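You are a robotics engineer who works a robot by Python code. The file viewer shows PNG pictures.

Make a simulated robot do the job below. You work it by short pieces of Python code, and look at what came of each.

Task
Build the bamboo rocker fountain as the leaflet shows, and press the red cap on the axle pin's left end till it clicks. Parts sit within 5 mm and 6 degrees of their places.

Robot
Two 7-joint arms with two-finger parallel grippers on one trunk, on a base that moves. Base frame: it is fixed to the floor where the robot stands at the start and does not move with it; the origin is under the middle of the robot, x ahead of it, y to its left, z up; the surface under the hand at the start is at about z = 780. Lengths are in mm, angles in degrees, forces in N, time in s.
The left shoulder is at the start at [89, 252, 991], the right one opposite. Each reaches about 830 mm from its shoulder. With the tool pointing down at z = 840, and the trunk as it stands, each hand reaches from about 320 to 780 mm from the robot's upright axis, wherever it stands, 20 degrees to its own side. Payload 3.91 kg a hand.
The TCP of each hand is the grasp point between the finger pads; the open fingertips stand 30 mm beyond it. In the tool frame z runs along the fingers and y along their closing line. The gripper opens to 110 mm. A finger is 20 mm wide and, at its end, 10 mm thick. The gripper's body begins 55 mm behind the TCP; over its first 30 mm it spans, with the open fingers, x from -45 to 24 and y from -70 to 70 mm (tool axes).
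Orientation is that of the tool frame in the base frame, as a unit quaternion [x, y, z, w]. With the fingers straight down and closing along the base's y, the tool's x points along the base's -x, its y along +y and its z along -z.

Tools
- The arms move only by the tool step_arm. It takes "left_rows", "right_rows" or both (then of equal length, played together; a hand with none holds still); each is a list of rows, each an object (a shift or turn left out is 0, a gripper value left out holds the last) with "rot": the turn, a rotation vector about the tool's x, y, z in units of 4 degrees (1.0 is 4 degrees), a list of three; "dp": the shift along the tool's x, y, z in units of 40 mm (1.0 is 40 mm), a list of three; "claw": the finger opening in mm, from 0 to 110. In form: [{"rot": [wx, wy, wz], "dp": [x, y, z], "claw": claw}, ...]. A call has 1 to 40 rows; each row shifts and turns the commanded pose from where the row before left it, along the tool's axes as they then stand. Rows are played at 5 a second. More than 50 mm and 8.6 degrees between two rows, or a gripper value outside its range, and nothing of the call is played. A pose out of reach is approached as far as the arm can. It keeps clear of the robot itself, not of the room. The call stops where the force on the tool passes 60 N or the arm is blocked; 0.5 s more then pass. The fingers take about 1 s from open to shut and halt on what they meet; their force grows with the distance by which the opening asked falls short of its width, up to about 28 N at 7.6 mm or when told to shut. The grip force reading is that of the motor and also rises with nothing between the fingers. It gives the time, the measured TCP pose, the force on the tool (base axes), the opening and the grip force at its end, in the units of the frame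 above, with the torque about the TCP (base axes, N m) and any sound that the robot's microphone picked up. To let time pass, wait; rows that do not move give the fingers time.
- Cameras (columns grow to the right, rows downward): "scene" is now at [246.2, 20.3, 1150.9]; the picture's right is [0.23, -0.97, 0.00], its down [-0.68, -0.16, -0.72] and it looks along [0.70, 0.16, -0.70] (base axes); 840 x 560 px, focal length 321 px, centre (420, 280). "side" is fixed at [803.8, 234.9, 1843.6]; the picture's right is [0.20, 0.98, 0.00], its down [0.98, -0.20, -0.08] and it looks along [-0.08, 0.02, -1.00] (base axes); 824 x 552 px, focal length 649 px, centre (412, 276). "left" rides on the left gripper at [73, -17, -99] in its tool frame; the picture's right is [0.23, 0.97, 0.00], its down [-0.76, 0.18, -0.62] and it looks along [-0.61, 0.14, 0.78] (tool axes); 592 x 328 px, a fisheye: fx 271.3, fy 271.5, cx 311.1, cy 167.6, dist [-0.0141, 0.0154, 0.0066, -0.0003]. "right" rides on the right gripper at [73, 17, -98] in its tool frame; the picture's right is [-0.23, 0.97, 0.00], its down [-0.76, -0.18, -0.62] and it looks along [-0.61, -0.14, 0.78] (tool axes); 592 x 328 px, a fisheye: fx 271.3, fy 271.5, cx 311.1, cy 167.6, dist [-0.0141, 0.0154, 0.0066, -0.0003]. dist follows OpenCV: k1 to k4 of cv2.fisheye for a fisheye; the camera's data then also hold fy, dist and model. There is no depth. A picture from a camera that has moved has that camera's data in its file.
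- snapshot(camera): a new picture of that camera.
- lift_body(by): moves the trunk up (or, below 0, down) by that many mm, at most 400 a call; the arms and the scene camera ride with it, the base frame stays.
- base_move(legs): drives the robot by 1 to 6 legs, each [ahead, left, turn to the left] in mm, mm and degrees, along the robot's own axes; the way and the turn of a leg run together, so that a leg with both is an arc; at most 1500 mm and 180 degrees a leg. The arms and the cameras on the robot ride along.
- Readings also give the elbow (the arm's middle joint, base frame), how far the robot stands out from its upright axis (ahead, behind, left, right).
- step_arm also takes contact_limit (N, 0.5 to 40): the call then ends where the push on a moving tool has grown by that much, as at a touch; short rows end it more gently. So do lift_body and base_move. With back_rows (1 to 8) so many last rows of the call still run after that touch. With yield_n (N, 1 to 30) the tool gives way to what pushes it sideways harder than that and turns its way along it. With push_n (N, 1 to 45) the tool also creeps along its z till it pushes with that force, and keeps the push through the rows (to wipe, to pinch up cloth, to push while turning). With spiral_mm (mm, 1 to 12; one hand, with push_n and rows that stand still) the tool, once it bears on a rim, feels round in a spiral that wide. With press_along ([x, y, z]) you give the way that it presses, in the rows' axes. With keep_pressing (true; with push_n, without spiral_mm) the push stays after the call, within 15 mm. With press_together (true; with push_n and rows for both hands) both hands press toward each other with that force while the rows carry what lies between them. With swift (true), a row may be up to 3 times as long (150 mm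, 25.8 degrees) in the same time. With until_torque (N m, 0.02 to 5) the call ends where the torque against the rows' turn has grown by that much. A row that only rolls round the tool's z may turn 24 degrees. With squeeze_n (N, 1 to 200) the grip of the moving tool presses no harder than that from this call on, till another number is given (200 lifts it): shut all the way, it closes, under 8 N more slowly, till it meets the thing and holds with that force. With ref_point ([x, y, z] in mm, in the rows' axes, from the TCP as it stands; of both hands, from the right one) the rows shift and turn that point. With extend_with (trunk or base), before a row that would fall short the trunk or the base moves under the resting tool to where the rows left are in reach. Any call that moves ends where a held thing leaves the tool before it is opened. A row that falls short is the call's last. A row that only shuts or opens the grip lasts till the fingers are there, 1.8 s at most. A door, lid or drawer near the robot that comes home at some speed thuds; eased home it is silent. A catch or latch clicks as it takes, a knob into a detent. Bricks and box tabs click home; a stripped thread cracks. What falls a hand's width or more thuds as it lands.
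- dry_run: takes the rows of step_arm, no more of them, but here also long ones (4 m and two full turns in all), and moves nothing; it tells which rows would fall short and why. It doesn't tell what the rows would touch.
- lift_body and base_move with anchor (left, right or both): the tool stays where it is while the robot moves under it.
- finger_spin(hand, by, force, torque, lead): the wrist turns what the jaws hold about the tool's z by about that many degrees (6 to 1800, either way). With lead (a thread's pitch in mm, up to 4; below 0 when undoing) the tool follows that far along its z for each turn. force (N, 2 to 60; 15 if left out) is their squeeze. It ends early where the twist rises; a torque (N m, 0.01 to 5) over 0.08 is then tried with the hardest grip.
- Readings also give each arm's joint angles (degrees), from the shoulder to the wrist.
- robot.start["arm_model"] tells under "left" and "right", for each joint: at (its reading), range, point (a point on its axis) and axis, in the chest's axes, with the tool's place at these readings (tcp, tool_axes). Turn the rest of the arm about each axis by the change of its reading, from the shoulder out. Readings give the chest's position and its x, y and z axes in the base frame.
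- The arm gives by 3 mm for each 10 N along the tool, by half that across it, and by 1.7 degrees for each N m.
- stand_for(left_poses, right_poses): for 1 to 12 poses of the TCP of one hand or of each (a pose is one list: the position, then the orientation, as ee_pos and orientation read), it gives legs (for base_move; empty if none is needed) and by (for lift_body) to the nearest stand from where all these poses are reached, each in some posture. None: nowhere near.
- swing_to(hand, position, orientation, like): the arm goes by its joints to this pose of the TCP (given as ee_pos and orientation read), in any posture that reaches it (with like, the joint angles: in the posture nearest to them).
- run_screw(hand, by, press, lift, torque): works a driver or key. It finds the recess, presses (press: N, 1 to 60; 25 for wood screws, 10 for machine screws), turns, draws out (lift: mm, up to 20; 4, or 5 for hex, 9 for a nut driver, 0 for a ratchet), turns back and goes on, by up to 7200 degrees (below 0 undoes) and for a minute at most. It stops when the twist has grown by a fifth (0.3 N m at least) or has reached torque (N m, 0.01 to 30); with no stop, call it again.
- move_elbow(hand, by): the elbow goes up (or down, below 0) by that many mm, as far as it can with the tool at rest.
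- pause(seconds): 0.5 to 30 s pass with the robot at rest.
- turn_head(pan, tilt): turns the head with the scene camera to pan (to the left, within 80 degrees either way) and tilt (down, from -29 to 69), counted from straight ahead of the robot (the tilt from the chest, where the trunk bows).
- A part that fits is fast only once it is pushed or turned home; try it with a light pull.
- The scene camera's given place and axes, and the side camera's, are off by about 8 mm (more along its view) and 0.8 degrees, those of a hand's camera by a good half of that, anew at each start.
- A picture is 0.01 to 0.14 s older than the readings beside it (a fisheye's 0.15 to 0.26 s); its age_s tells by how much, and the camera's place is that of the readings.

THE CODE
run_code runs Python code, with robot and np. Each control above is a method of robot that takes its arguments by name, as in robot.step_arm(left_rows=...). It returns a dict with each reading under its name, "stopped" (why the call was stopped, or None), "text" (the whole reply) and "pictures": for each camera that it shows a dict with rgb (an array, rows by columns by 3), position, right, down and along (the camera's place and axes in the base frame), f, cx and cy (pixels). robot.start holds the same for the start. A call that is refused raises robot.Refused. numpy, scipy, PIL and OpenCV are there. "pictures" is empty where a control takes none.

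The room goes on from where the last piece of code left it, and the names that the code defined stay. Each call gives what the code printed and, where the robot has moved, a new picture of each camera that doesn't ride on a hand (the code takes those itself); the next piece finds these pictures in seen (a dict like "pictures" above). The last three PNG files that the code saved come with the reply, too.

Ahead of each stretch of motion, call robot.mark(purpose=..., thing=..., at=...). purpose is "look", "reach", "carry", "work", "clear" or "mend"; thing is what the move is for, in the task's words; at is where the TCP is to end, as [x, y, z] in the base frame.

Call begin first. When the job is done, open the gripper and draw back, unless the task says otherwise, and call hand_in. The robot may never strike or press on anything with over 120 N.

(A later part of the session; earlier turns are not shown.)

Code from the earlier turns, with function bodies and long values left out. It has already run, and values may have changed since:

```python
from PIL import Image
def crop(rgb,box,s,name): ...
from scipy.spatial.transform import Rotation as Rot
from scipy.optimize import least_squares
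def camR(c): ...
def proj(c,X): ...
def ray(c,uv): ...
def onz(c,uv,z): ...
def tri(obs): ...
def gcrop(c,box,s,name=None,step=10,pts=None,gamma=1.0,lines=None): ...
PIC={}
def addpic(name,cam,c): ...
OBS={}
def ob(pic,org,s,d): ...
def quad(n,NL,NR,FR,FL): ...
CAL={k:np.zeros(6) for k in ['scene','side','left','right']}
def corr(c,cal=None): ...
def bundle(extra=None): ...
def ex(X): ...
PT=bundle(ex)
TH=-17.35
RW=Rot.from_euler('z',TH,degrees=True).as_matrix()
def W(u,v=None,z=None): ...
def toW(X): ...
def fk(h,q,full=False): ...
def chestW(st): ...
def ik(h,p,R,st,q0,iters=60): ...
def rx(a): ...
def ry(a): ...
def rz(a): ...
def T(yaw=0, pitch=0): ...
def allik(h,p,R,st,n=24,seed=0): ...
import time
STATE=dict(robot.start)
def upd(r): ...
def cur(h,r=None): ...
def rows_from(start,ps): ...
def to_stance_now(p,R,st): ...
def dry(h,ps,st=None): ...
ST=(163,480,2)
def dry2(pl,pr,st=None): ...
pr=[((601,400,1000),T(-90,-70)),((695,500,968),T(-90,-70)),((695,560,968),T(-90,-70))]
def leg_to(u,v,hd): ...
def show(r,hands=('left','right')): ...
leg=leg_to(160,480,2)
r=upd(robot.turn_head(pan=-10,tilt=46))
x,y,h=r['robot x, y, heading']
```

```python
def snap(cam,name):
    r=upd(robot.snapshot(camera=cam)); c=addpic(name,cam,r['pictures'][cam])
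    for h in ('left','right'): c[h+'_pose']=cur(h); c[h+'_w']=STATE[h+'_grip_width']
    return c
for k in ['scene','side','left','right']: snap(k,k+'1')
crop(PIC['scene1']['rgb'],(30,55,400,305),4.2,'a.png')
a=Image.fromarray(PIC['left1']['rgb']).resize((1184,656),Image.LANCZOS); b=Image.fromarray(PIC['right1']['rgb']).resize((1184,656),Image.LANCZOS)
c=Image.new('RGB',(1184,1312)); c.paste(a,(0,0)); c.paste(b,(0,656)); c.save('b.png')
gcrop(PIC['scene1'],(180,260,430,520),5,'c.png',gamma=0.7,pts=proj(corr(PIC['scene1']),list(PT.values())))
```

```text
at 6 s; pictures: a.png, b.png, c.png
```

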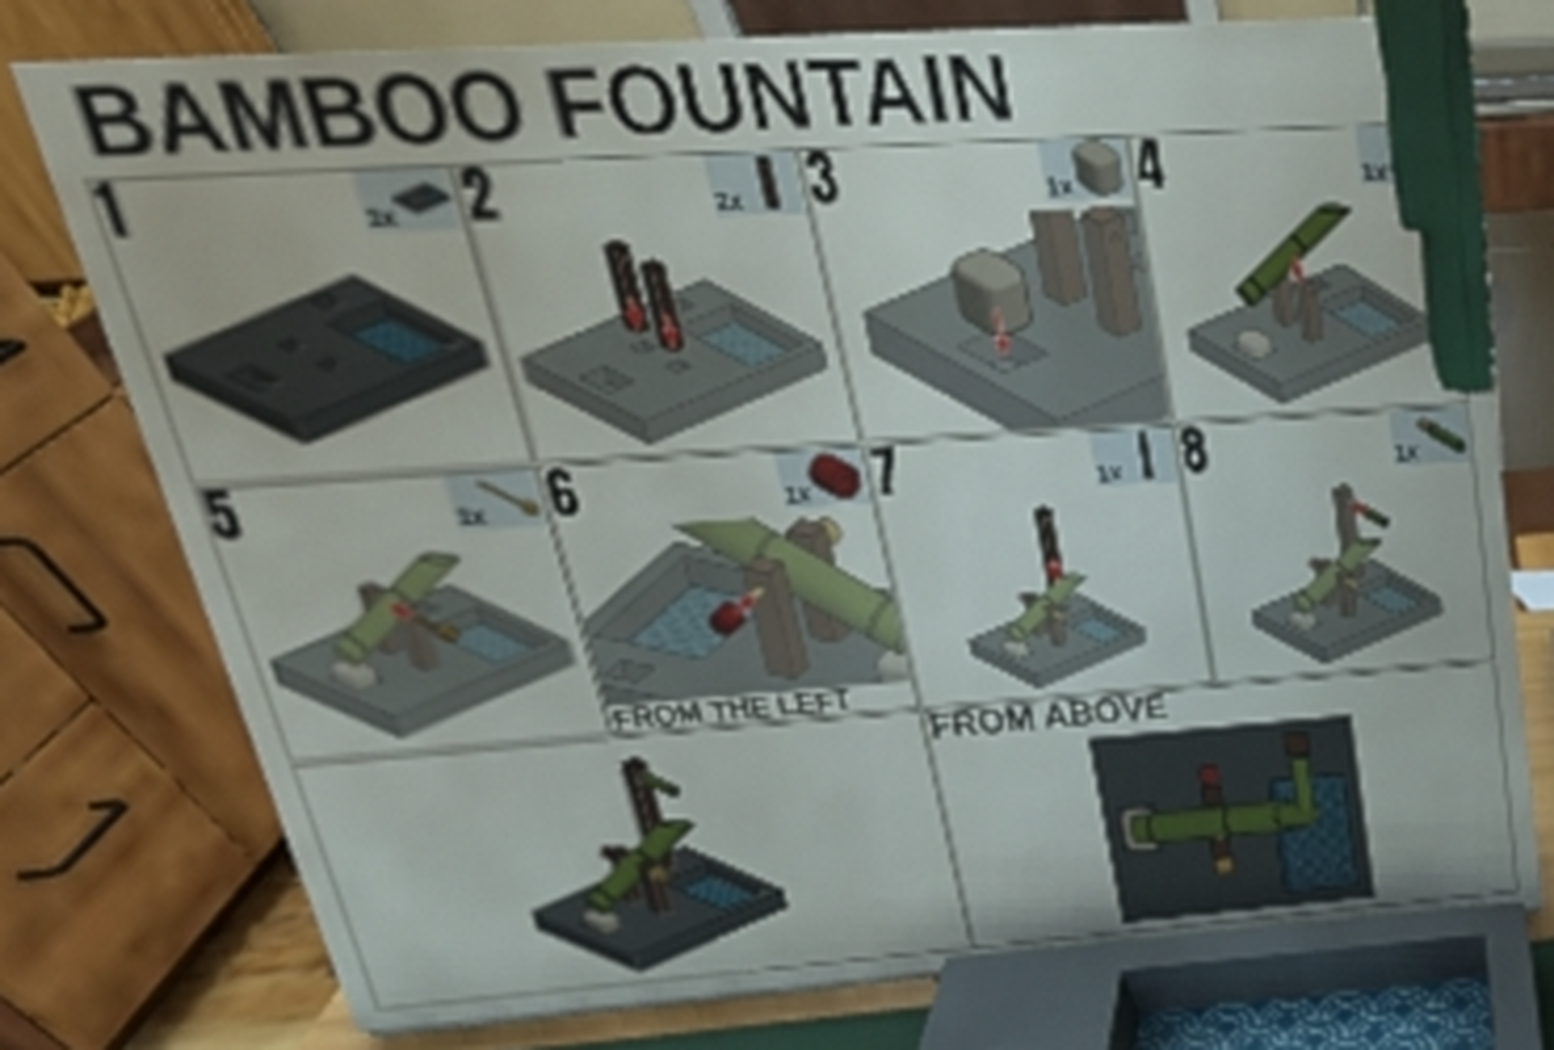

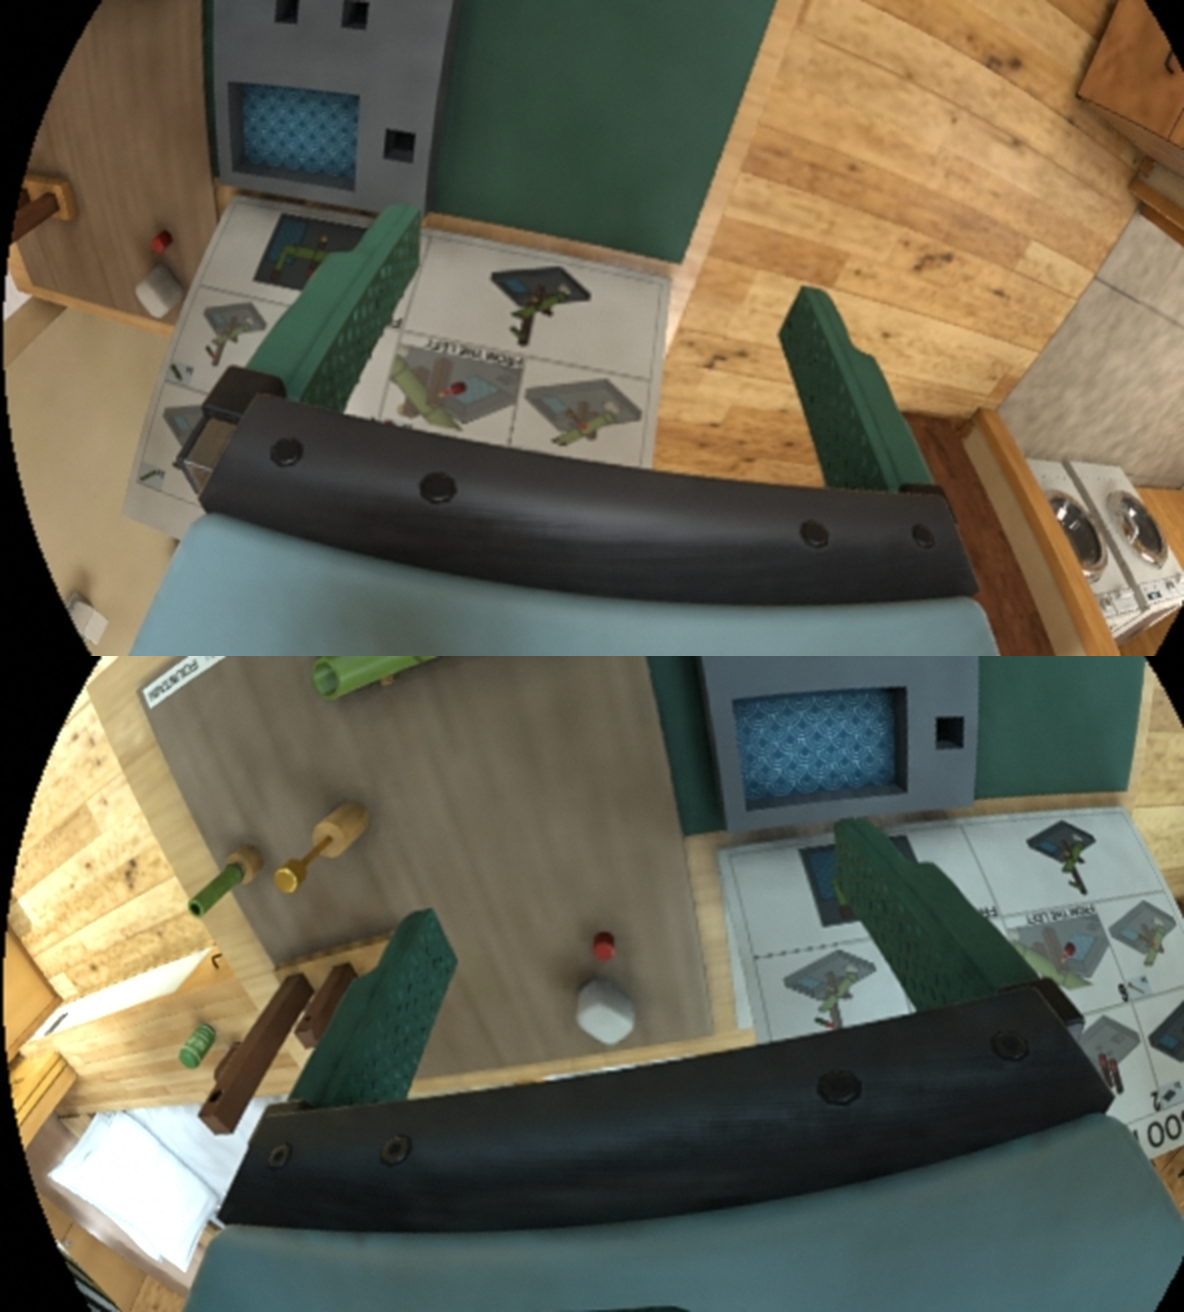

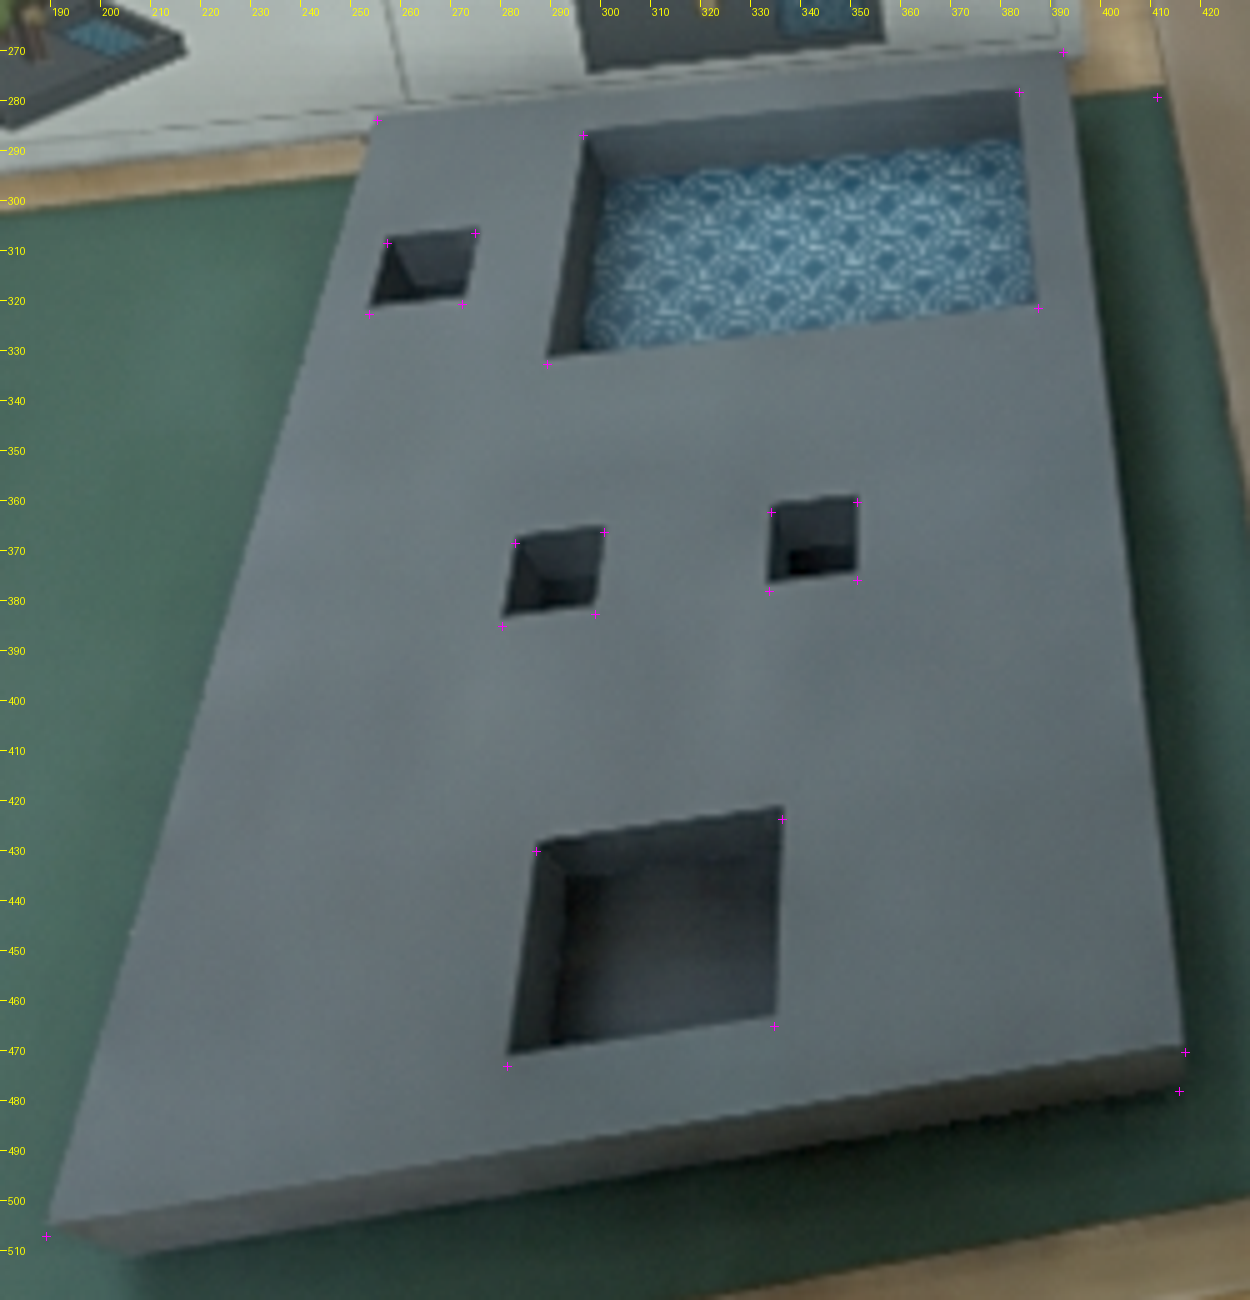

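```python
from scipy.ndimage import map_coordinates, gaussian_filter
def edge_pts(c,pts,nrm,rng=2.5):
    img=c['rgb'].astype(float); out=[]; ts=np.arange(-rng-1,rng+1.01,0.1)
    for p,n in zip(pts,nrm):
        t=np.array([-n[1],n[0]]); prof=0
        for o in (-0.6,0,0.6):
            xy=p[None]+ts[:,None]*n[None]+o*t
            prof=prof+np.stack([map_coordinates(img[...,k],[xy[:,1]-0.5,xy[:,0]-0.5],order=1,mode='nearest') for k in range(3)],1)/3
        g=np.linalg.norm(prof[10:]-prof[:-10],axis=1); tt=ts[5:-5]; g=gaussian_filter(g,2,mode='nearest'); i=int(np.argmax(g))
        if 2<i<len(g)-3:
            w=np.clip(g-0.6*g[i],0,None)*(np.abs(tt-tt[i])<1.2); out.append((p+n*(w@tt/w.sum()),g[i]))
    return out
def slerp_rays(a,b,ts): return np.array([a*(1-t)+b*t for t in ts])
def fit_edge(c,uva,uvb,rng=2.0,lo=0.15,hi=0.85):
    a,b=ray(c,uva),ray(c,uvb); o=np.array(c['position']); L=np.linalg.norm(np.array(uva)-np.array(uvb)); ts=np.linspace(lo,hi,int(np.clip(L,6,40)))
    pts=proj(c,o+100*slerp_rays(a,b,ts)); tg=proj(c,o+100*slerp_rays(a,b,ts+1e-3))-pts; tg/=np.linalg.norm(tg,axis=1)[:,None]
    e=edge_pts(c,pts,np.stack([-tg[:,1],tg[:,0]],1),rng)
    if len(e)<4: return None
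    D=np.array([ray(c,p) for p,g in e]); keep=np.ones(len(D),bool)
    for it in range(3):
        n=np.linalg.svd(D[keep])[2][-1]; r=np.abs(D@n)*c['f']; keep=r<max(0.25,2*np.median(r))
    return n
def fitquad(c,uvs,rng=2.0):
    uvs=[np.array(u,float) for u in uvs]
    for it in range(2):
        ns=[fit_edge(c,uvs[i],uvs[(i+1)%4],rng if it==0 else 1.2) for i in range(4)]
        if any(n is None for n in ns): return None
        new=[]
        for i in range(4):
            d=np.cross(ns[i-1],ns[i]); d*=np.sign(d@ray(c,uvs[i])); new.append(proj(c,np.array(c['position'])+100*d/np.linalg.norm(d))[0])
        uvs=new
    return uvs
CN=['NL','NR','FR','FL']
def autoquad(pic,n,use_obs=True,rng=2.0):
    c=corr(PIC[pic]); g=[OBS[(pic,n+k)] if use_obs and (pic,n+k) in OBS else proj(c,PT[n+k])[0] for k in CN]; q=fitquad(c,g,rng)
    if q is None: print(pic,n,'fail'); return
    d=np.array(q)-np.array(g); print(pic,n,np.round(d,1).tolist())
    if np.abs(d-d.mean(0)).max()<1.3:
        for k,u in zip(CN,q): OBS[(pic,n+k)]=u
ob('scene1',(180,260),5,{**quad('base',(48,1223),(1186,1043),(1067,47),(376,115)),**quad('pk',(506,1056),(776,1014),(785,804),(535,841)),**quad('sl',(501,619),(596,605),(606,524),(515,536)),
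 **quad('sr',(766,584),(859,571),(860,493),(770,505)),**quad('st',(369,307),(466,297),(480,226),(387,236)),**quad('pond',(546,357),(1040,302),(1020,86),(584,130)),'matFR':(1166,85)})
for pic,ns in [('scene1',['pk','sl','sr','st','pond']),('side0',['pk','sl','sr','st','pond','base','lab']),('scene0',['pk','lab']),('left0',['pk','lab']),('right0',['pk','lab'])]:
    for n in ns: autoquad(pic,n)
gcrop(PIC['right1'],(320,0,592,110),5.5,'a.png',gamma=0.7,pts=proj(corr(PIC['right1']),list(PT.values())))
gcrop(PIC['left1'],(60,0,350,160),5,'b.png',gamma=0.7,pts=proj(corr(PIC['left1']),list(PT.values())))
gcrop(PIC['scene1'],(520,110,720,320),6.5,'c.png',gamma=0.7,pts=proj(corr(PIC['scene1']),list(PT.values())))
```

```text
scene1 pk [[0.1, 0.0], [0.3, 0.4], [-0.4, 0.3], [0.4, -0.1]]
scene1 sl [[0.3, -0.4], [-0.1, 0.2], [0.2, 0.0], [0.2, -0.0]]
scene1 sr [[0.0, -0.1], [-0.2, 0.2], [-0.2, 0.1], [0.3, -0.3]]
scene1 st [[-0.2, 0.0], [-0.0, 0.0], [0.1, 0.2], [0.2, 0.1]]
scene1 pond [[-0.0, 0.4], [-0.3, 0.2], [-0.4, 0.3], [0.3, -0.0]]
side0 pk [[0.0, 0.1], [-0.2, 0.2], [-0.3, 0.2], [0.1, 0.4]]
side0 sl [[-0.2, 0.4], [-0.3, 0.0], [0.4, -0.3], [0.3, 0.3]]
side0 sr [[0.3, -0.3], [0.1, 0.9], [-0.0, -0.0], [-0.2, 0.2]]
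side0 st [[0.4, 0.3], [-0.6, 0.3], [0.1, 0.1], [-0.2, 0.4]]
side0 pond [[-0.1, 0.2], [-0.1, 0.1], [-0.3, 0.0], [-0.2, -0.1]]
side0 base [[0.2, -0.1], [-0.1, -0.1], [-0.3, 0.3], [0.2, 0.5]]
side0 lab [[-0.7, 0.1], [0.1, 0.2], [-0.2, 0.2], [-0.1, 0.1]]
scene0 pk [[-0.2, -0.0], [0.5, 0.1], [0.2, 0.0], [-0.1, 0.0]]
scene0 lab [[0.1, 0.5], [-0.1, -0.2], [-0.2, 0.3], [-0.2, 0.3]]
left0 pk [[-0.2, 0.3], [0.0, -0.2], [-0.4, 0.5], [-0.6, 0.4]]
left0 lab [[-0.0, -0.5], [-0.1, -0.1], [-0.1, 0.2], [-0.1, -0.2]]
right0 pk [[-0.2, 0.0], [-0.2, 0.1], [-0.6, 0.8], [-0.1, -0.5]]
right0 lab [[0.0, -0.1], [0.1, 0.1], [0.1, -0.2], [-0.4, 0.1]]
at 6 s; pictures: a.png, b.png, c.png
```

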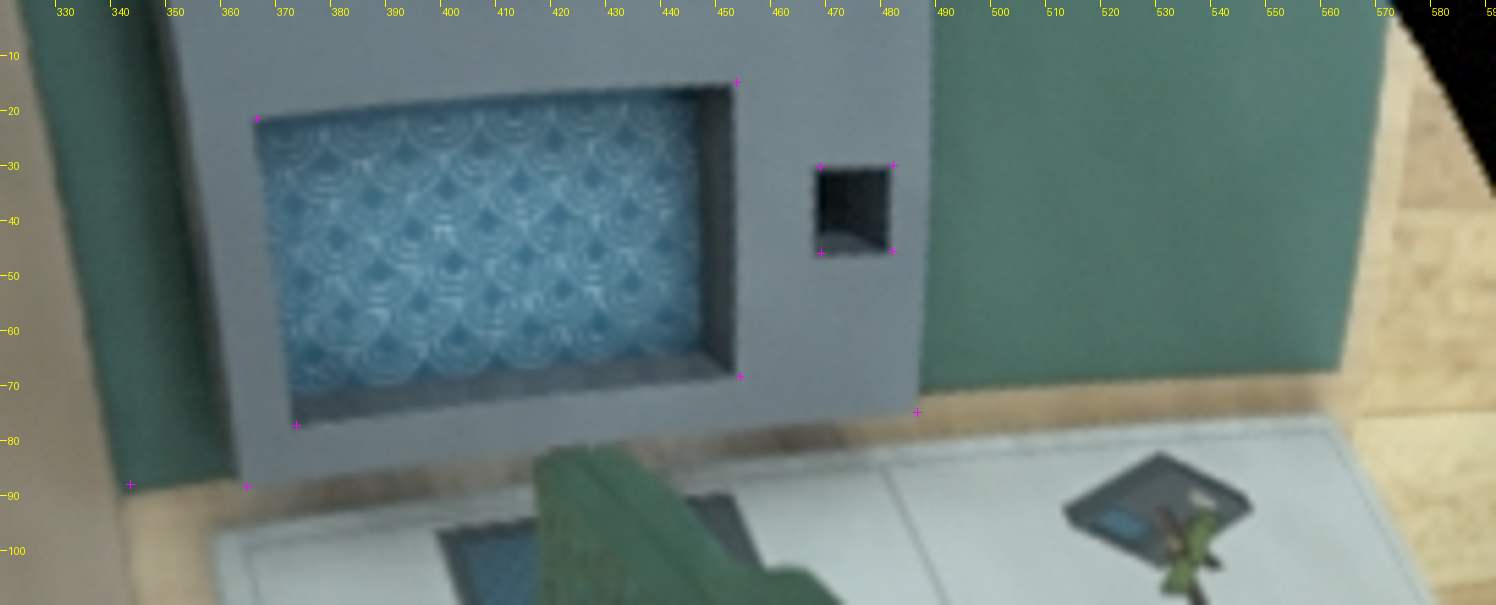

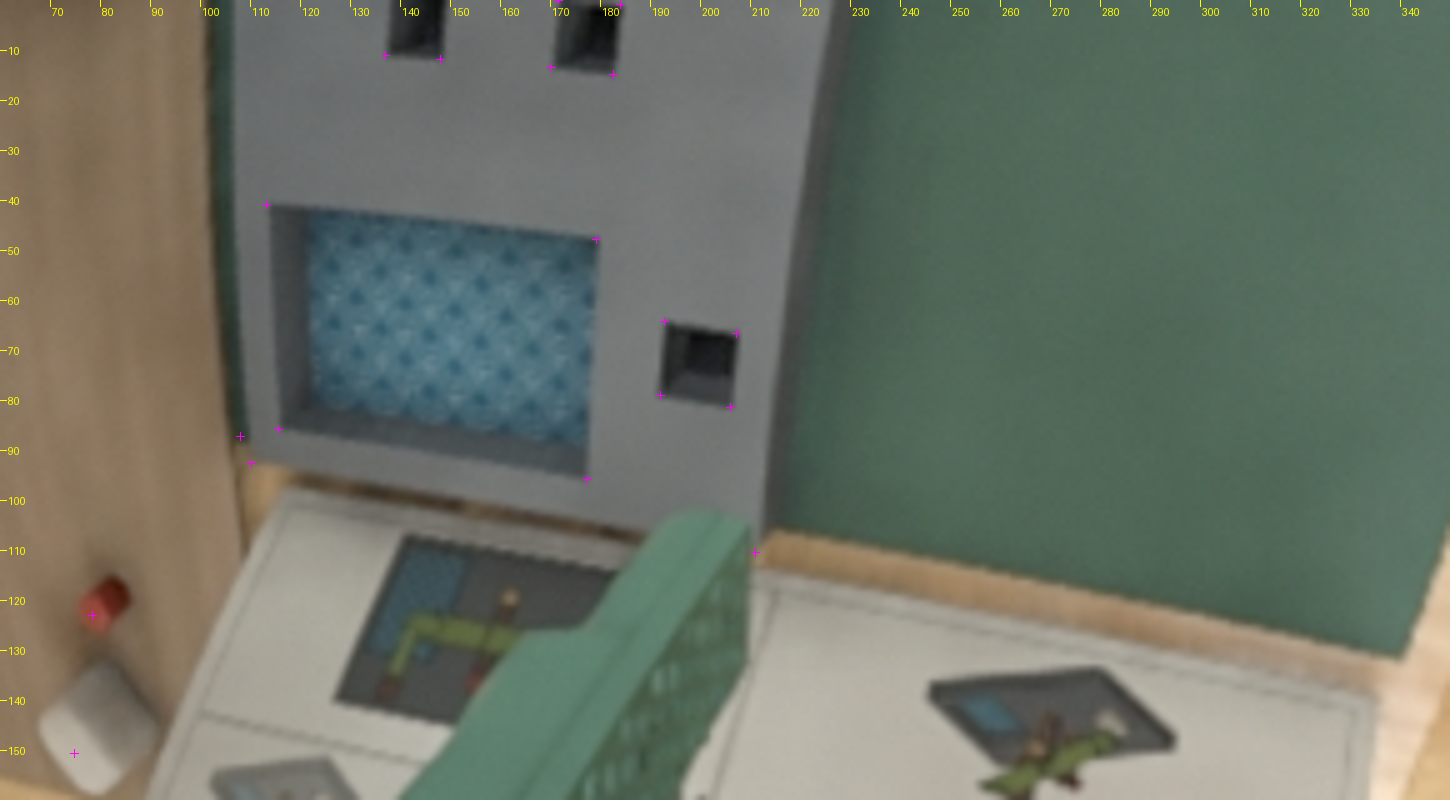

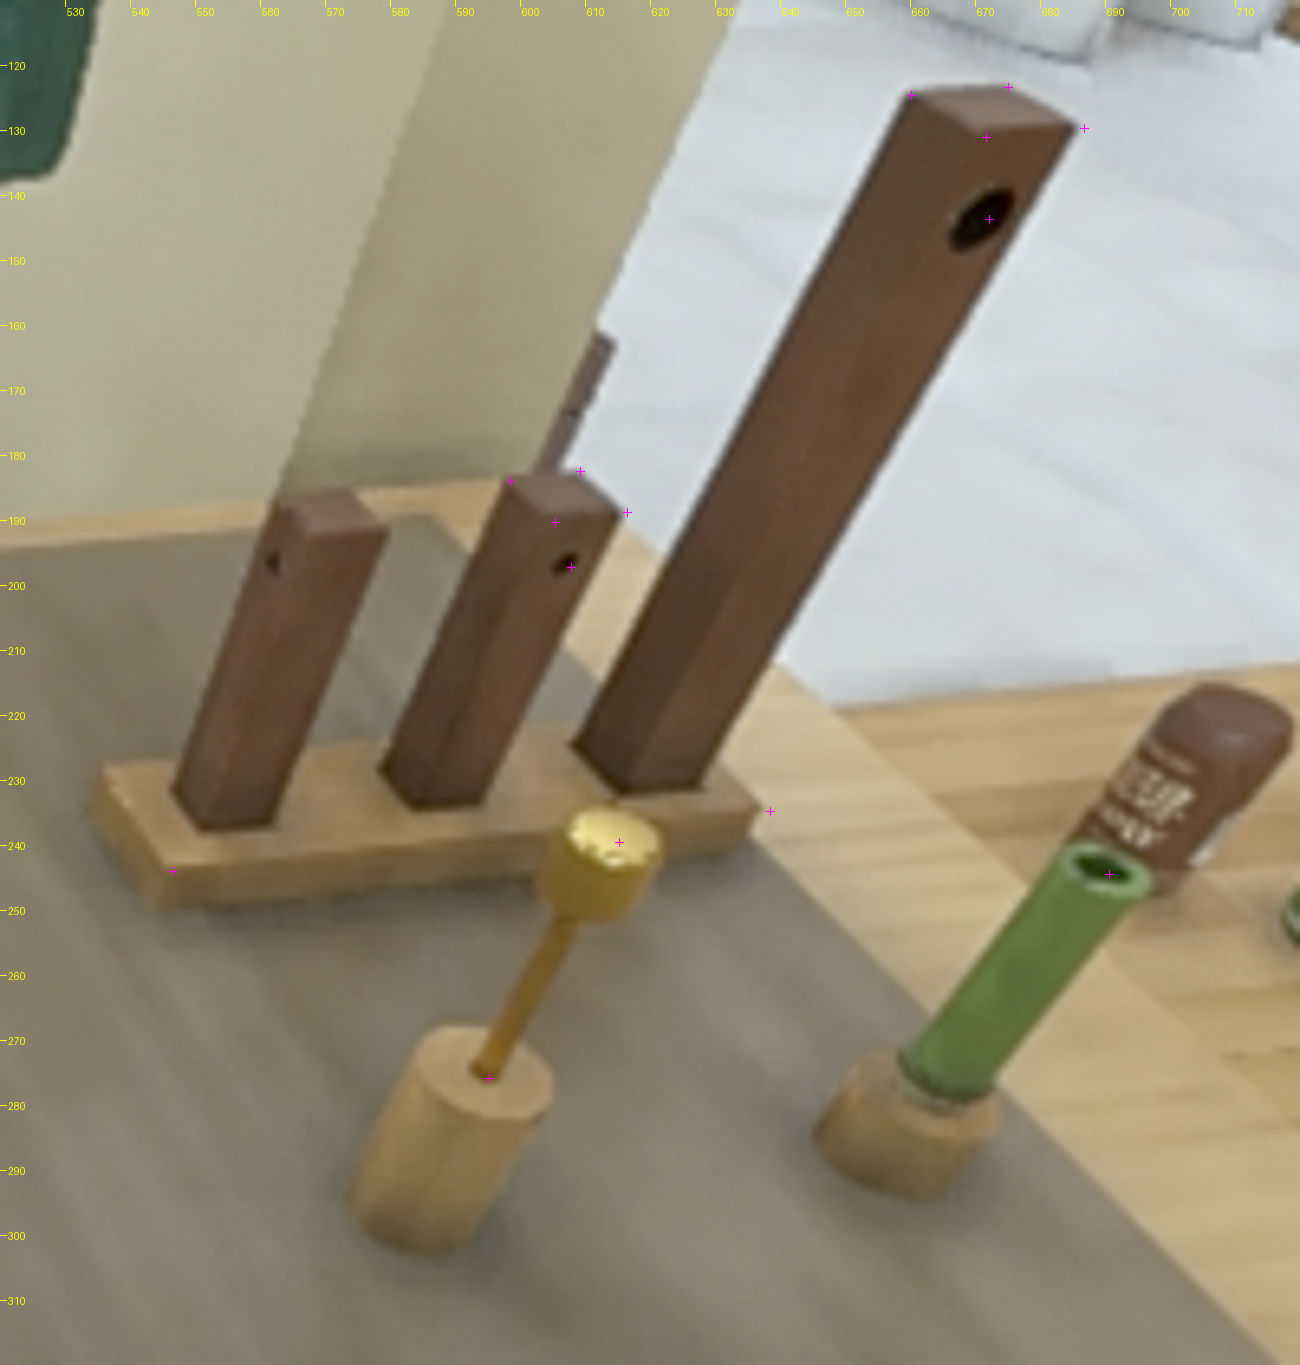

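```python
for pic,ns in [('right1',['pond','st']),('left1',['pond','st'])]:
    for n in ns: autoquad(pic,n,rng=2.2)
ob('right1',(320,0),5.5,{'matFR':(120,494),'baseFL':(917,412),'baseFR':(239,490)})
ob('left1',(60,0),5,{'capTop':(96,612)})
ob('scene1',(520,110),6.5,{**quad('tall',(975,133),(1079,124),(1005,83),(907,92)),**quad('p2',(548,518),(622,510),(575,471),(503,477)),**quad('p1',(312,535),(390,526),(351,488),(277,495)),
  'tallHole':(981,220),'p2Hole':(565,564),'p1Hole':(273,562),'pinTop':(614,837),'pinHold':(485,1071),'spoutTop':(1103,870),'rackNL':(168,866),'rackNR':(760,803),'rackFL':(104,764)})
DEV={}
def corr(c,cal=None,dev=None):
    e=(CAL if cal is None else cal)[c['cam']].copy()
    dv=(DEV if dev is None else dev).get(c.get('name'))
    if dv is not None: e=e+dv
    R=camR(c); R2=R@Rot.from_rotvec(np.radians(e[3:])).as_matrix()
    d=dict(c); d['position']=np.array(c['position'])+R@e[:3]; d['right'],d['down'],d['along']=R2.T; return d
def addpic(name,cam,c):
    c=dict(c); c['cam']=cam; c['name']=name; PIC[name]=c; return c
for k in PIC: PIC[k]['name']=k
SIG={'scene':(6,0.6),'side':(6,0.6),'left':(3.5,0.4),'right':(3.5,0.4)}
def bundle(extra=None,verbose=True):
    from scipy.sparse import lil_matrix
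    names=sorted({k for _,k in OBS}); names=[n for n in names if sum(1 for p,k in OBS if k==n)>=2]
    X0=np.array([PT[n] if n in PT else tri([(corr(PIC[p]),uv) for (p,k),uv in OBS.items() if k==n])[0] for n in names]); idx={n:i for i,n in enumerate(names)}
    cams=list(CAL); by={}
    for (p,k),uv in OBS.items():
        if k in idx: by.setdefault(p,[]).append((idx[k],uv))
    pics=[p for p in by if PIC[p]['cam']!='side']; o=24+6*len(pics)
    byI={p:(np.array([i for i,_ in l]),np.array([u for _,u in l])) for p,l in by.items()}
    def res(x):
        cal={c:x[6*i:6*i+6] for i,c in enumerate(cams)}; dev={p:x[24+6*i:30+6*i] for i,p in enumerate(pics)}; X=x[o:].reshape(-1,3); r=[]
        for p,(ii,uu) in byI.items(): r.append(((proj(corr(PIC[p],cal,dev),X[ii])-uu)/0.3).ravel())
        for c in cams: r.append(cal[c]/np.repeat(SIG[c],3))
        for p in pics: r.append(dev[p]/np.repeat((0.5,0.1),3))
        if extra: r.append(extra({n:X[i] for n,i in idx.items()}))
        return np.concatenate(r)
    s=least_squares(res,np.concatenate([np.concatenate([CAL[c] for c in cams])]+[DEV.get(p,np.zeros(6)) for p in pics]+[X0.ravel()]),loss='soft_l1',f_scale=2,max_nfev=15)
    for i,c in enumerate(cams): CAL[c]=s.x[6*i:6*i+6]
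    for i,p in enumerate(pics): DEV[p]=s.x[24+6*i:30+6*i]
    sd=np.sqrt(np.diag(np.linalg.inv(s.jac.T@s.jac)))
    PT.update({n:s.x[o+3*i:o+3+3*i] for n,i in idx.items()})
    if verbose:
        print('rms',np.sqrt(np.mean(s.fun**2)))
        for i,c in enumerate(cams): print(c,CAL[c],'sd',sd[6*i:6*i+6])
        print('sd of slNL',sd[o+3*idx['slNL']:][:3])
        for (p,k),uv in OBS.items():
            if k in idx:
                e=proj(corr(PIC[p]),PT[k])[0]-uv
                if np.abs(e).max()>0.9: print('  big',p,k,e)
def cen(n): return toW(np.mean([PT[n+k] for k in CN],0))
def qinfo(n):
    Q=toW([PT[n+k] for k in CN]); du=(Q[2]+Q[3]-Q[0]-Q[1])/2; dv=(Q[0]+Q[3]-Q[1]-Q[2])/2
    print(n,Q.mean(0),'size %.1f x %.1f'%(np.linalg.norm(du),np.linalg.norm(dv)),'yaw %.2f %.2f'%(np.degrees(np.arctan2(du[1],du[0])),np.degrees(np.arctan2(-dv[0],dv[1]))))
t0=time.time(); bundle(ex); print(time.time()-t0)
for n in ['base','pk','sl','sr','st','pond','p1','p2','tall','lab']: qinfo(n)
for n in ['p1Hole','p2Hole','tallHole','pinTop','pinHold','spoutTop','capTop','stoneTop','tubeHole','matNR','rackNL']: print(n,toW(PT[n]))
print(DEV)
```

```text
right1 pond [[-0.4, 0.4], [-0.8, 0.1], [-0.7, 0.4], [-1.0, 0.4]]
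right1 st [[-0.5, 0.3], [-0.9, 0.5], [-1.5, 0.8], [-0.7, 0.3]]
left1 pond [[0.7, -0.2], [0.4, -0.3], [0.6, 0.1], [0.2, -0.0]]
left1 st [[0.4, 0.2], [0.2, 0.1], [-0.5, 0.2], [0.5, 0.2]]
rms 0.702756557924194
scene [ 1.13  2.27 -0.88  0.24  0.06  0.07] sd [1.82 2.47 2.38 0.1  0.13 0.13]
side [-2.93  0.04  6.06 -0.1   0.15  0.17] sd [2.65 2.62 3.11 0.13 0.13 0.13]
left [ 1.03 -2.61 -6.28  0.21  0.09  0.04] sd [2.06 2.3  2.6  0.15 0.14 0.13]
right [-2.03  6.35  4.95 -0.01 -0.36  0.28] sd [1.5  2.38 2.44 0.16 0.15 0.14]
sd of slNL [1.89 1.89 2.99]
  big scene0 matFR [1.94 0.26]
  big scene0 p2NR [0.98 0.1 ]
1.561342716217041
base [621.35 562.17 812.05] size 268.5 x 199.4 yaw -0.13 -0.15
pk [521.76 562.72 812.1 ] size 38.7 x 48.9 yaw 0.08 -0.30
sl [601.4  591.47 812.12] size 20.2 x 20.2 yaw 0.80 -0.96
sr [601.23 533.59 812.1 ] size 20.0 x 20.0 yaw -0.29 -0.25
st [696.26 636.99 812.11] size 23.9 x 24.1 yaw 0.22 -0.35
pond [700.92 539.29 812.05] size 79.6 x 123.9 yaw -0.15 -0.19
p1 [812.7  177.83 891.18] size 19.2 x 18.8 yaw 0.37 0.39
p2 [814.   117.79 890.18] size 19.4 x 18.0 yaw 1.18 -0.44
tall [813.91  57.97 976.2 ] size 22.8 x 23.2 yaw 0.15 0.44
lab [508.58  85.09 788.01] size 18.3 x 110.2 yaw 1.00 0.53
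p1Hole [812.07 188.21 878.62]
p2Hole [803.14 117.79 877.55]
tallHole [802.01  57.66 957.73]
pinTop [683.15 186.41 896.16]
pinHold [683.07 186.32 832.43]
spoutTop [684.23  66.5  873.2 ]
capTop [841.11 354.02 804.67]
stoneTop [899.37 342.25 826.3 ]
tubeHole [557.   305.82 805.26]
matNR [466.71 427.15 782.41]
rackNL [789.85 202.57 804.27]
{'scene0': array([-0.02, -0.17,  0.1 ,  0.03, -0.06,  0.01]), 'left0': array([ 0.05, -0.14, -0.02,  0.03,  0.06,  0.05]), 'right0': array([-0.15,  0.04, -0.02,  0.03, -0.03, -0.  ]), 'scene1': array([ 0.03,  0.19, -0.11, -0.02,  0.06, -0.01]), 'right1': array([ 0.11,  0.06,  0.11, -0.03,  0.01,  0.02]), 'left1': array([-0.03,  0.09, -0.08, -0.02, -0.06, -0.05])}
at 6 s; pictures: none, as the robot has not moved
```

```python
for k in ['scene0','side0','left0','right0']:
    for h in ('left','right'): PIC[k][h+'_pose']=cur(h,robot.start); PIC[k][h+'_w']=robot.start[h+'_grip_width']
def toolpts(c,h,pts):
    p,R=c[h+'_pose']; return (np.array(pts,float)@R.T+p)@RW.T
def fingerlines(c,h):
    w=c[h+'_w']/2; out=[]
    for s in (-1,1):
        for L in ([(-10,s*w,-40),(-10,s*w,30),(10,s*w,30),(10,s*w,-40)],[(-10,s*w,30),(-10,s*(w+10),30),(10,s*(w+10),30),(10,s*w,30)],[(-10,s*w,0),(10,s*w,0)]):
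            L=np.array(L,float); L=np.vstack([np.linspace(L[i],L[i+1],8) for i in range(len(L)-1)])
            out.append(proj(corr(c),toolpts(c,h,L)))
    return out
def side_by_side(ims,name):
    c=Image.new('RGB',(sum(i.width for i in ims),max(i.height for i in ims))); x=0
    for i in ims: c.paste(i,(x,0)); x+=i.width
    c.save(name)
c=PIC['right1']; gcrop(c,(140,60,520,240),4,'a.png',gamma=0.6,lines=fingerlines(c,'right'))
c=PIC['scene1']; gcrop(c,(335,0,585,160),6,'b.png',gamma=0.6,lines=fingerlines(c,'right'))
c=PIC['left1']; gcrop(c,(110,80,490,260),4,'c.png',gamma=0.6,lines=fingerlines(c,'left'))
```

```text
at 6 s; pictures: a.png, b.png, c.png
```

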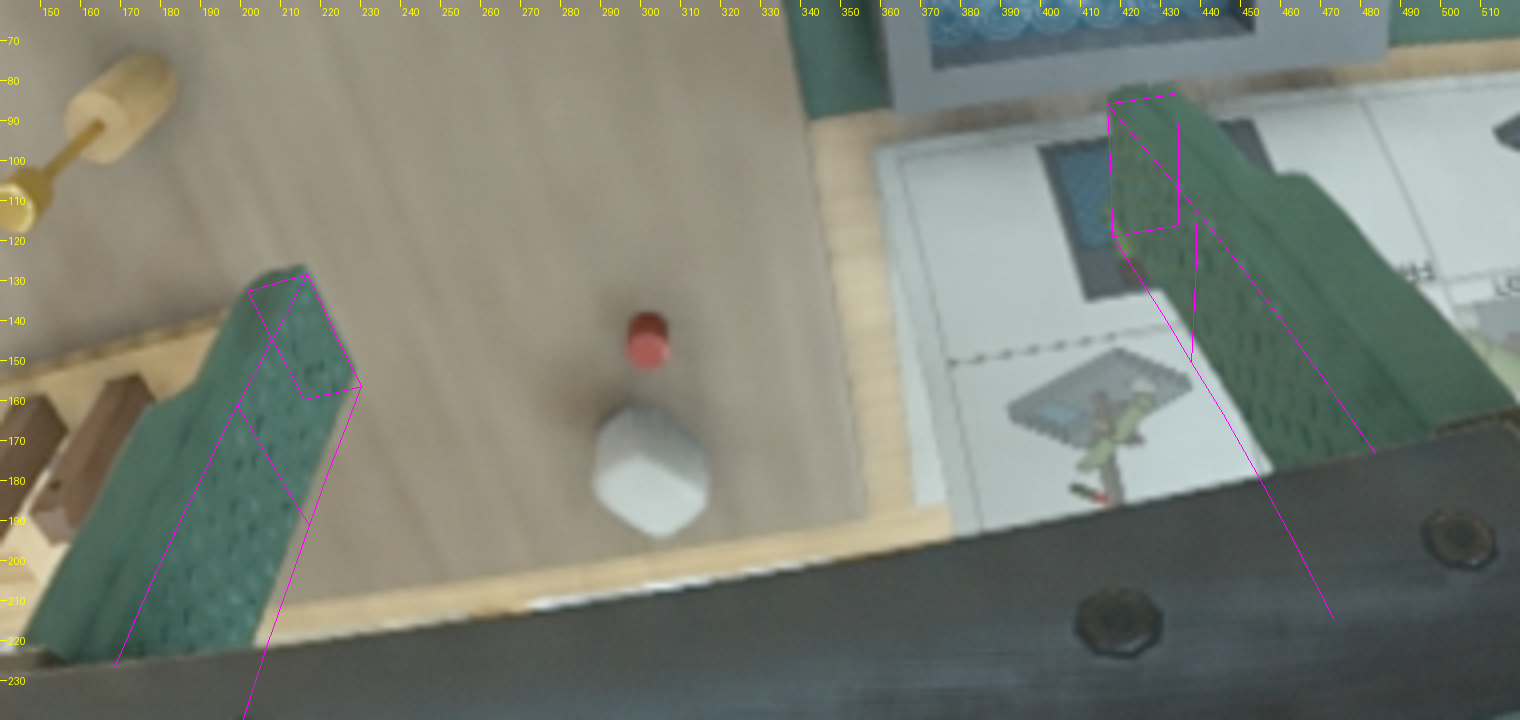

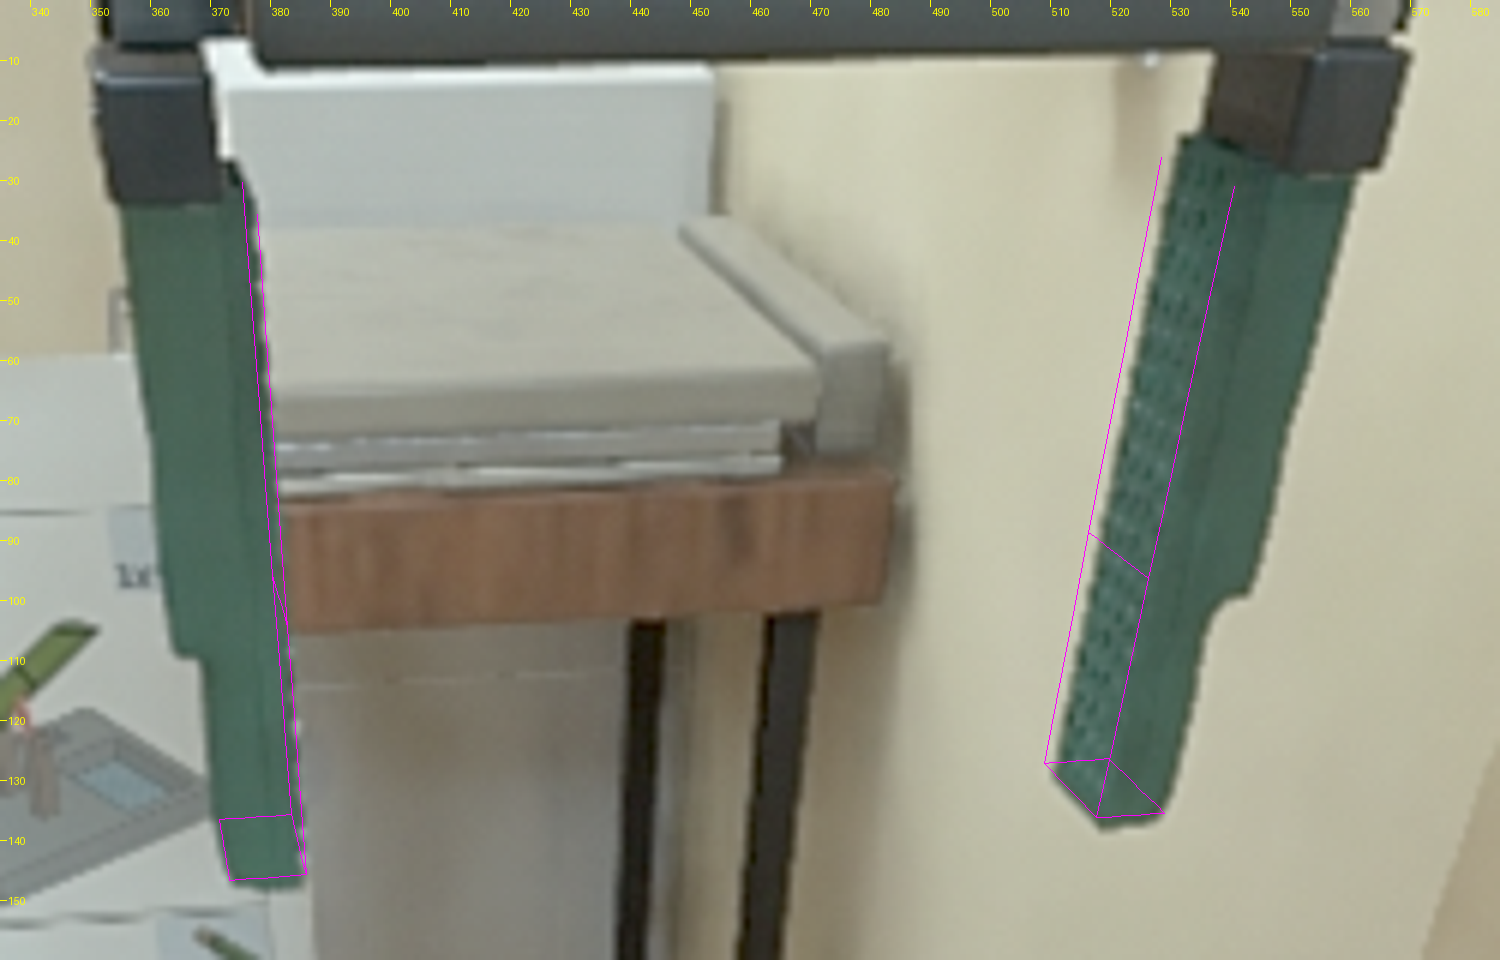

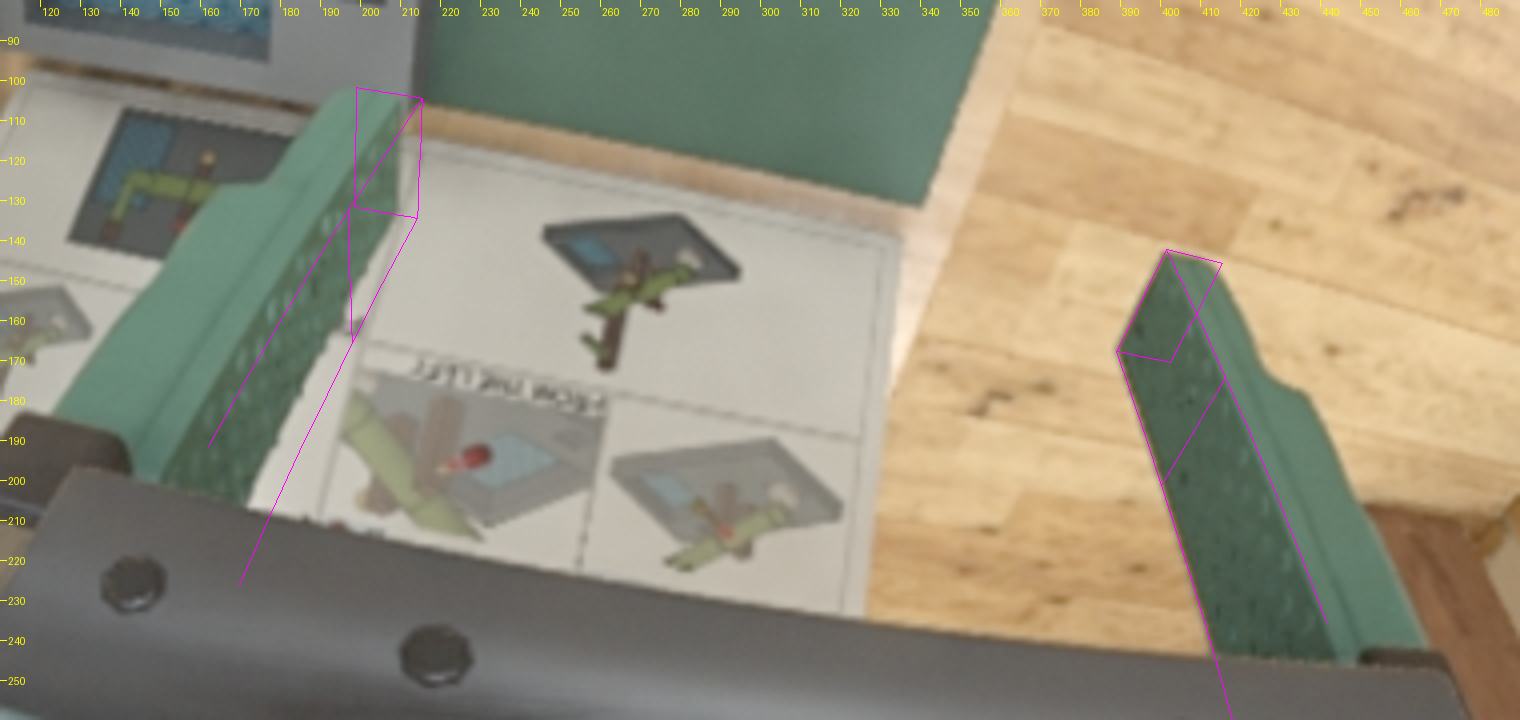

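```python
FOBS=[]
def fob(pic,h,org,s,l):
    for sx,sy,x,y in l: FOBS.append((pic,h,sx,sy,np.array([org[0]+x/s,org[1]+y/s])))
fob('right1','right',(140,60),4,[(1,-1,303,266),(-1,-1,356,379),(1,1,1110,91),(-1,1,1113,228)])
fob('left1','left',(110,80),4,[(1,-1,399,97),(-1,-1,398,213),(1,1,1167,251),(-1,1,1116,350)])
fob('scene1','right',(335,0),6,[(-1,-1,1054,771),(1,-1,1100,829),(1,1,303,888)])
FP=np.zeros(3)
OBS.pop(('scene0','matFR'))
def bundle(extra=None,verbose=True):
    global FP
    names=sorted({k for _,k in OBS}); names=[n for n in names if sum(1 for p,k in OBS if k==n)>=2]
    X0=np.array([PT[n] if n in PT else tri([(corr(PIC[p]),uv) for (p,k),uv in OBS.items() if k==n])[0] for n in names]); idx={n:i for i,n in enumerate(names)}
    cams=list(CAL); by={}
    for (p,k),uv in OBS.items():
        if k in idx: by.setdefault(p,[]).append((idx[k],uv))
    pics=[p for p in by if PIC[p]['cam']!='side']; o=27+6*len(pics)
    byI={p:(np.array([i for i,_ in l]),np.array([u for _,u in l])) for p,l in by.items()}
    def fres(cal,dev,fp):
        r=[]
        for p,h,sx,sy,uv in FOBS:
            c=PIC[p]; X=toolpts(c,h,[(sx*(10+fp[0]),sy*(c[h+'_w']/2+fp[1]),30+fp[2])])
            r.append((proj(corr(c,cal,{} if c['cam']==h else dev),X)[0]-uv)/(0.7 if c['cam']==h else 1.0))
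        return np.concatenate(r)
    def res(x):
        cal={c:x[6*i:6*i+6] for i,c in enumerate(cams)}; dev={p:x[27+6*i:33+6*i] for i,p in enumerate(pics)}; X=x[o:].reshape(-1,3); r=[]
        for p,(ii,uu) in byI.items(): r.append(((proj(corr(PIC[p],cal,dev),X[ii])-uu)/0.3).ravel())
        for c in cams: r.append(cal[c]/np.repeat(SIG[c],3))
        for p in pics: r.append(dev[p]/np.repeat((0.5,0.1),3))
        r.append(fres(cal,dev,x[24:27])); r.append(x[24:27]/np.array([0.7,0.7,0.7]))
        if extra: r.append(extra({n:X[i] for n,i in idx.items()}))
        return np.concatenate(r)
    s=least_squares(res,np.concatenate([np.concatenate([CAL[c] for c in cams]),FP]+[DEV.get(p,np.zeros(6)) for p in pics]+[X0.ravel()]),loss='soft_l1',f_scale=2,max_nfev=15)
    for i,c in enumerate(cams): CAL[c]=s.x[6*i:6*i+6]
    for i,p in enumerate(pics): DEV[p]=s.x[27+6*i:33+6*i]
    FP=s.x[24:27]; sd=np.sqrt(np.diag(np.linalg.inv(s.jac.T@s.jac)))
    PT.update({n:s.x[o+3*i:o+3+3*i] for n,i in idx.items()})
    if verbose:
        print('rms',np.sqrt(np.mean(s.fun**2)),'FP',FP,'fres',fres(CAL,DEV,FP).round(1))
        for i,c in enumerate(cams): print(c,CAL[c],'sd',sd[6*i:6*i+6])
        print('sd of slNL',sd[o+3*idx['slNL']:][:3])
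        for (p,k),uv in OBS.items():
            if k in idx:
                e=proj(corr(PIC[p]),PT[k])[0]-uv
                if np.abs(e).max()>0.9: print('  big',p,k,e)
def report():
    for n in ['base','pk','sl','sr','st','p1','p2','tall']: qinfo(n)
    for n in ['p1Hole','p2Hole','tallHole','pinTop','pinHold','spoutTop','capTop','stoneTop','tubeHole','matNR','rackNL','labNL']: print(n,toW(PT[n]))
bundle(ex); report()
def on_plane(c,uv,axis,val):
    d=toW(ray(c,uv)); o=toW(c['position']); return o+d*(val-o[axis])/d[axis]
S1=corr(PIC['scene1'])
print('pocket bottom',on_plane(S1,(180+565/5,260+876/5),0,toW(PT['pkFL'])[0]),on_plane(S1,(180+565/5,260+876/5),1,toW(PT['pkFL'])[1]))
print('sl bottom',on_plane(S1,(180+540/5,260+583/5),0,toW(PT['slFL'])[0]),'sr',on_plane(S1,(180+789/5,260+552/5),0,toW(PT['srFL'])[0]))
```

```text
rms 0.6495087226299625 FP [-0.01  1.11  0.05] fres [-0.5  0.3 -0.1 -0.4 -0.3  1.2  0.8 -0.7  1.3 -0.8  0.3  0.8 -0.6 -0.7 -0.2  0.4 -0.   0.2  1.2 -0.3 -0.  -0.5]
scene [ 0.33  1.7  -1.3   0.3   0.14  0.05] sd [0.75 0.85 1.   0.1  0.11 0.1 ]
side [-2.79 -0.85  4.4  -0.2   0.16  0.2 ] sd [2.32 2.28 1.35 0.13 0.13 0.08]
left [ 2.96 -2.55 -5.29  0.11 -0.1  -0.02] sd [0.44 0.62 1.11 0.13 0.12 0.1 ]
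right [-1.4   7.91  4.02 -0.04 -0.43  0.25] sd [0.42 0.62 1.02 0.15 0.12 0.1 ]
sd of slNL [0.88 0.59 1.03]
  big scene0 p2NR [0.99 0.1 ]
base [622.33 562.62 812.66] size 268.9 x 199.5 yaw -0.14 -0.15
pk [522.56 563.2  812.7 ] size 38.7 x 48.9 yaw 0.08 -0.31
sl [602.31 591.95 812.72] size 20.2 x 20.2 yaw 0.80 -0.97
sr [602.12 534.05 812.71] size 20.1 x 20.0 yaw -0.30 -0.26
st [697.31 637.54 812.71] size 24.0 x 24.1 yaw 0.19 -0.35
p1 [813.48 177.95 892.52] size 19.2 x 18.8 yaw 0.35 0.35
p2 [814.73 117.9  891.58] size 19.4 x 18.0 yaw 1.16 -0.47
tall [814.48  58.1  977.75] size 22.8 x 23.2 yaw 0.14 0.41
p1Hole [812.87 188.33 879.94]
p2Hole [803.87 117.89 878.96]
tallHole [802.59  57.78 959.26]
pinTop [683.82 186.65 897.32]
pinHold [683.83 186.52 833.52]
spoutTop [684.88  66.64 874.44]
capTop [842.1  354.2  806.01]
stoneTop [900.4  342.42 827.59]
tubeHole [557.84 306.3  805.88]
matNR [467.59 427.82 782.51]
rackNL [790.75 202.69 805.48]
labNL [499.6  140.35 788.55]
pocket bottom [541.97 587.77 792.4 ] [541.77 587.6  792.92]
sl bottom [612.59 603.09 790.14] sr [612.34 544.06 790.06]
at 6 s; pictures: none, as the robot has not moved
```

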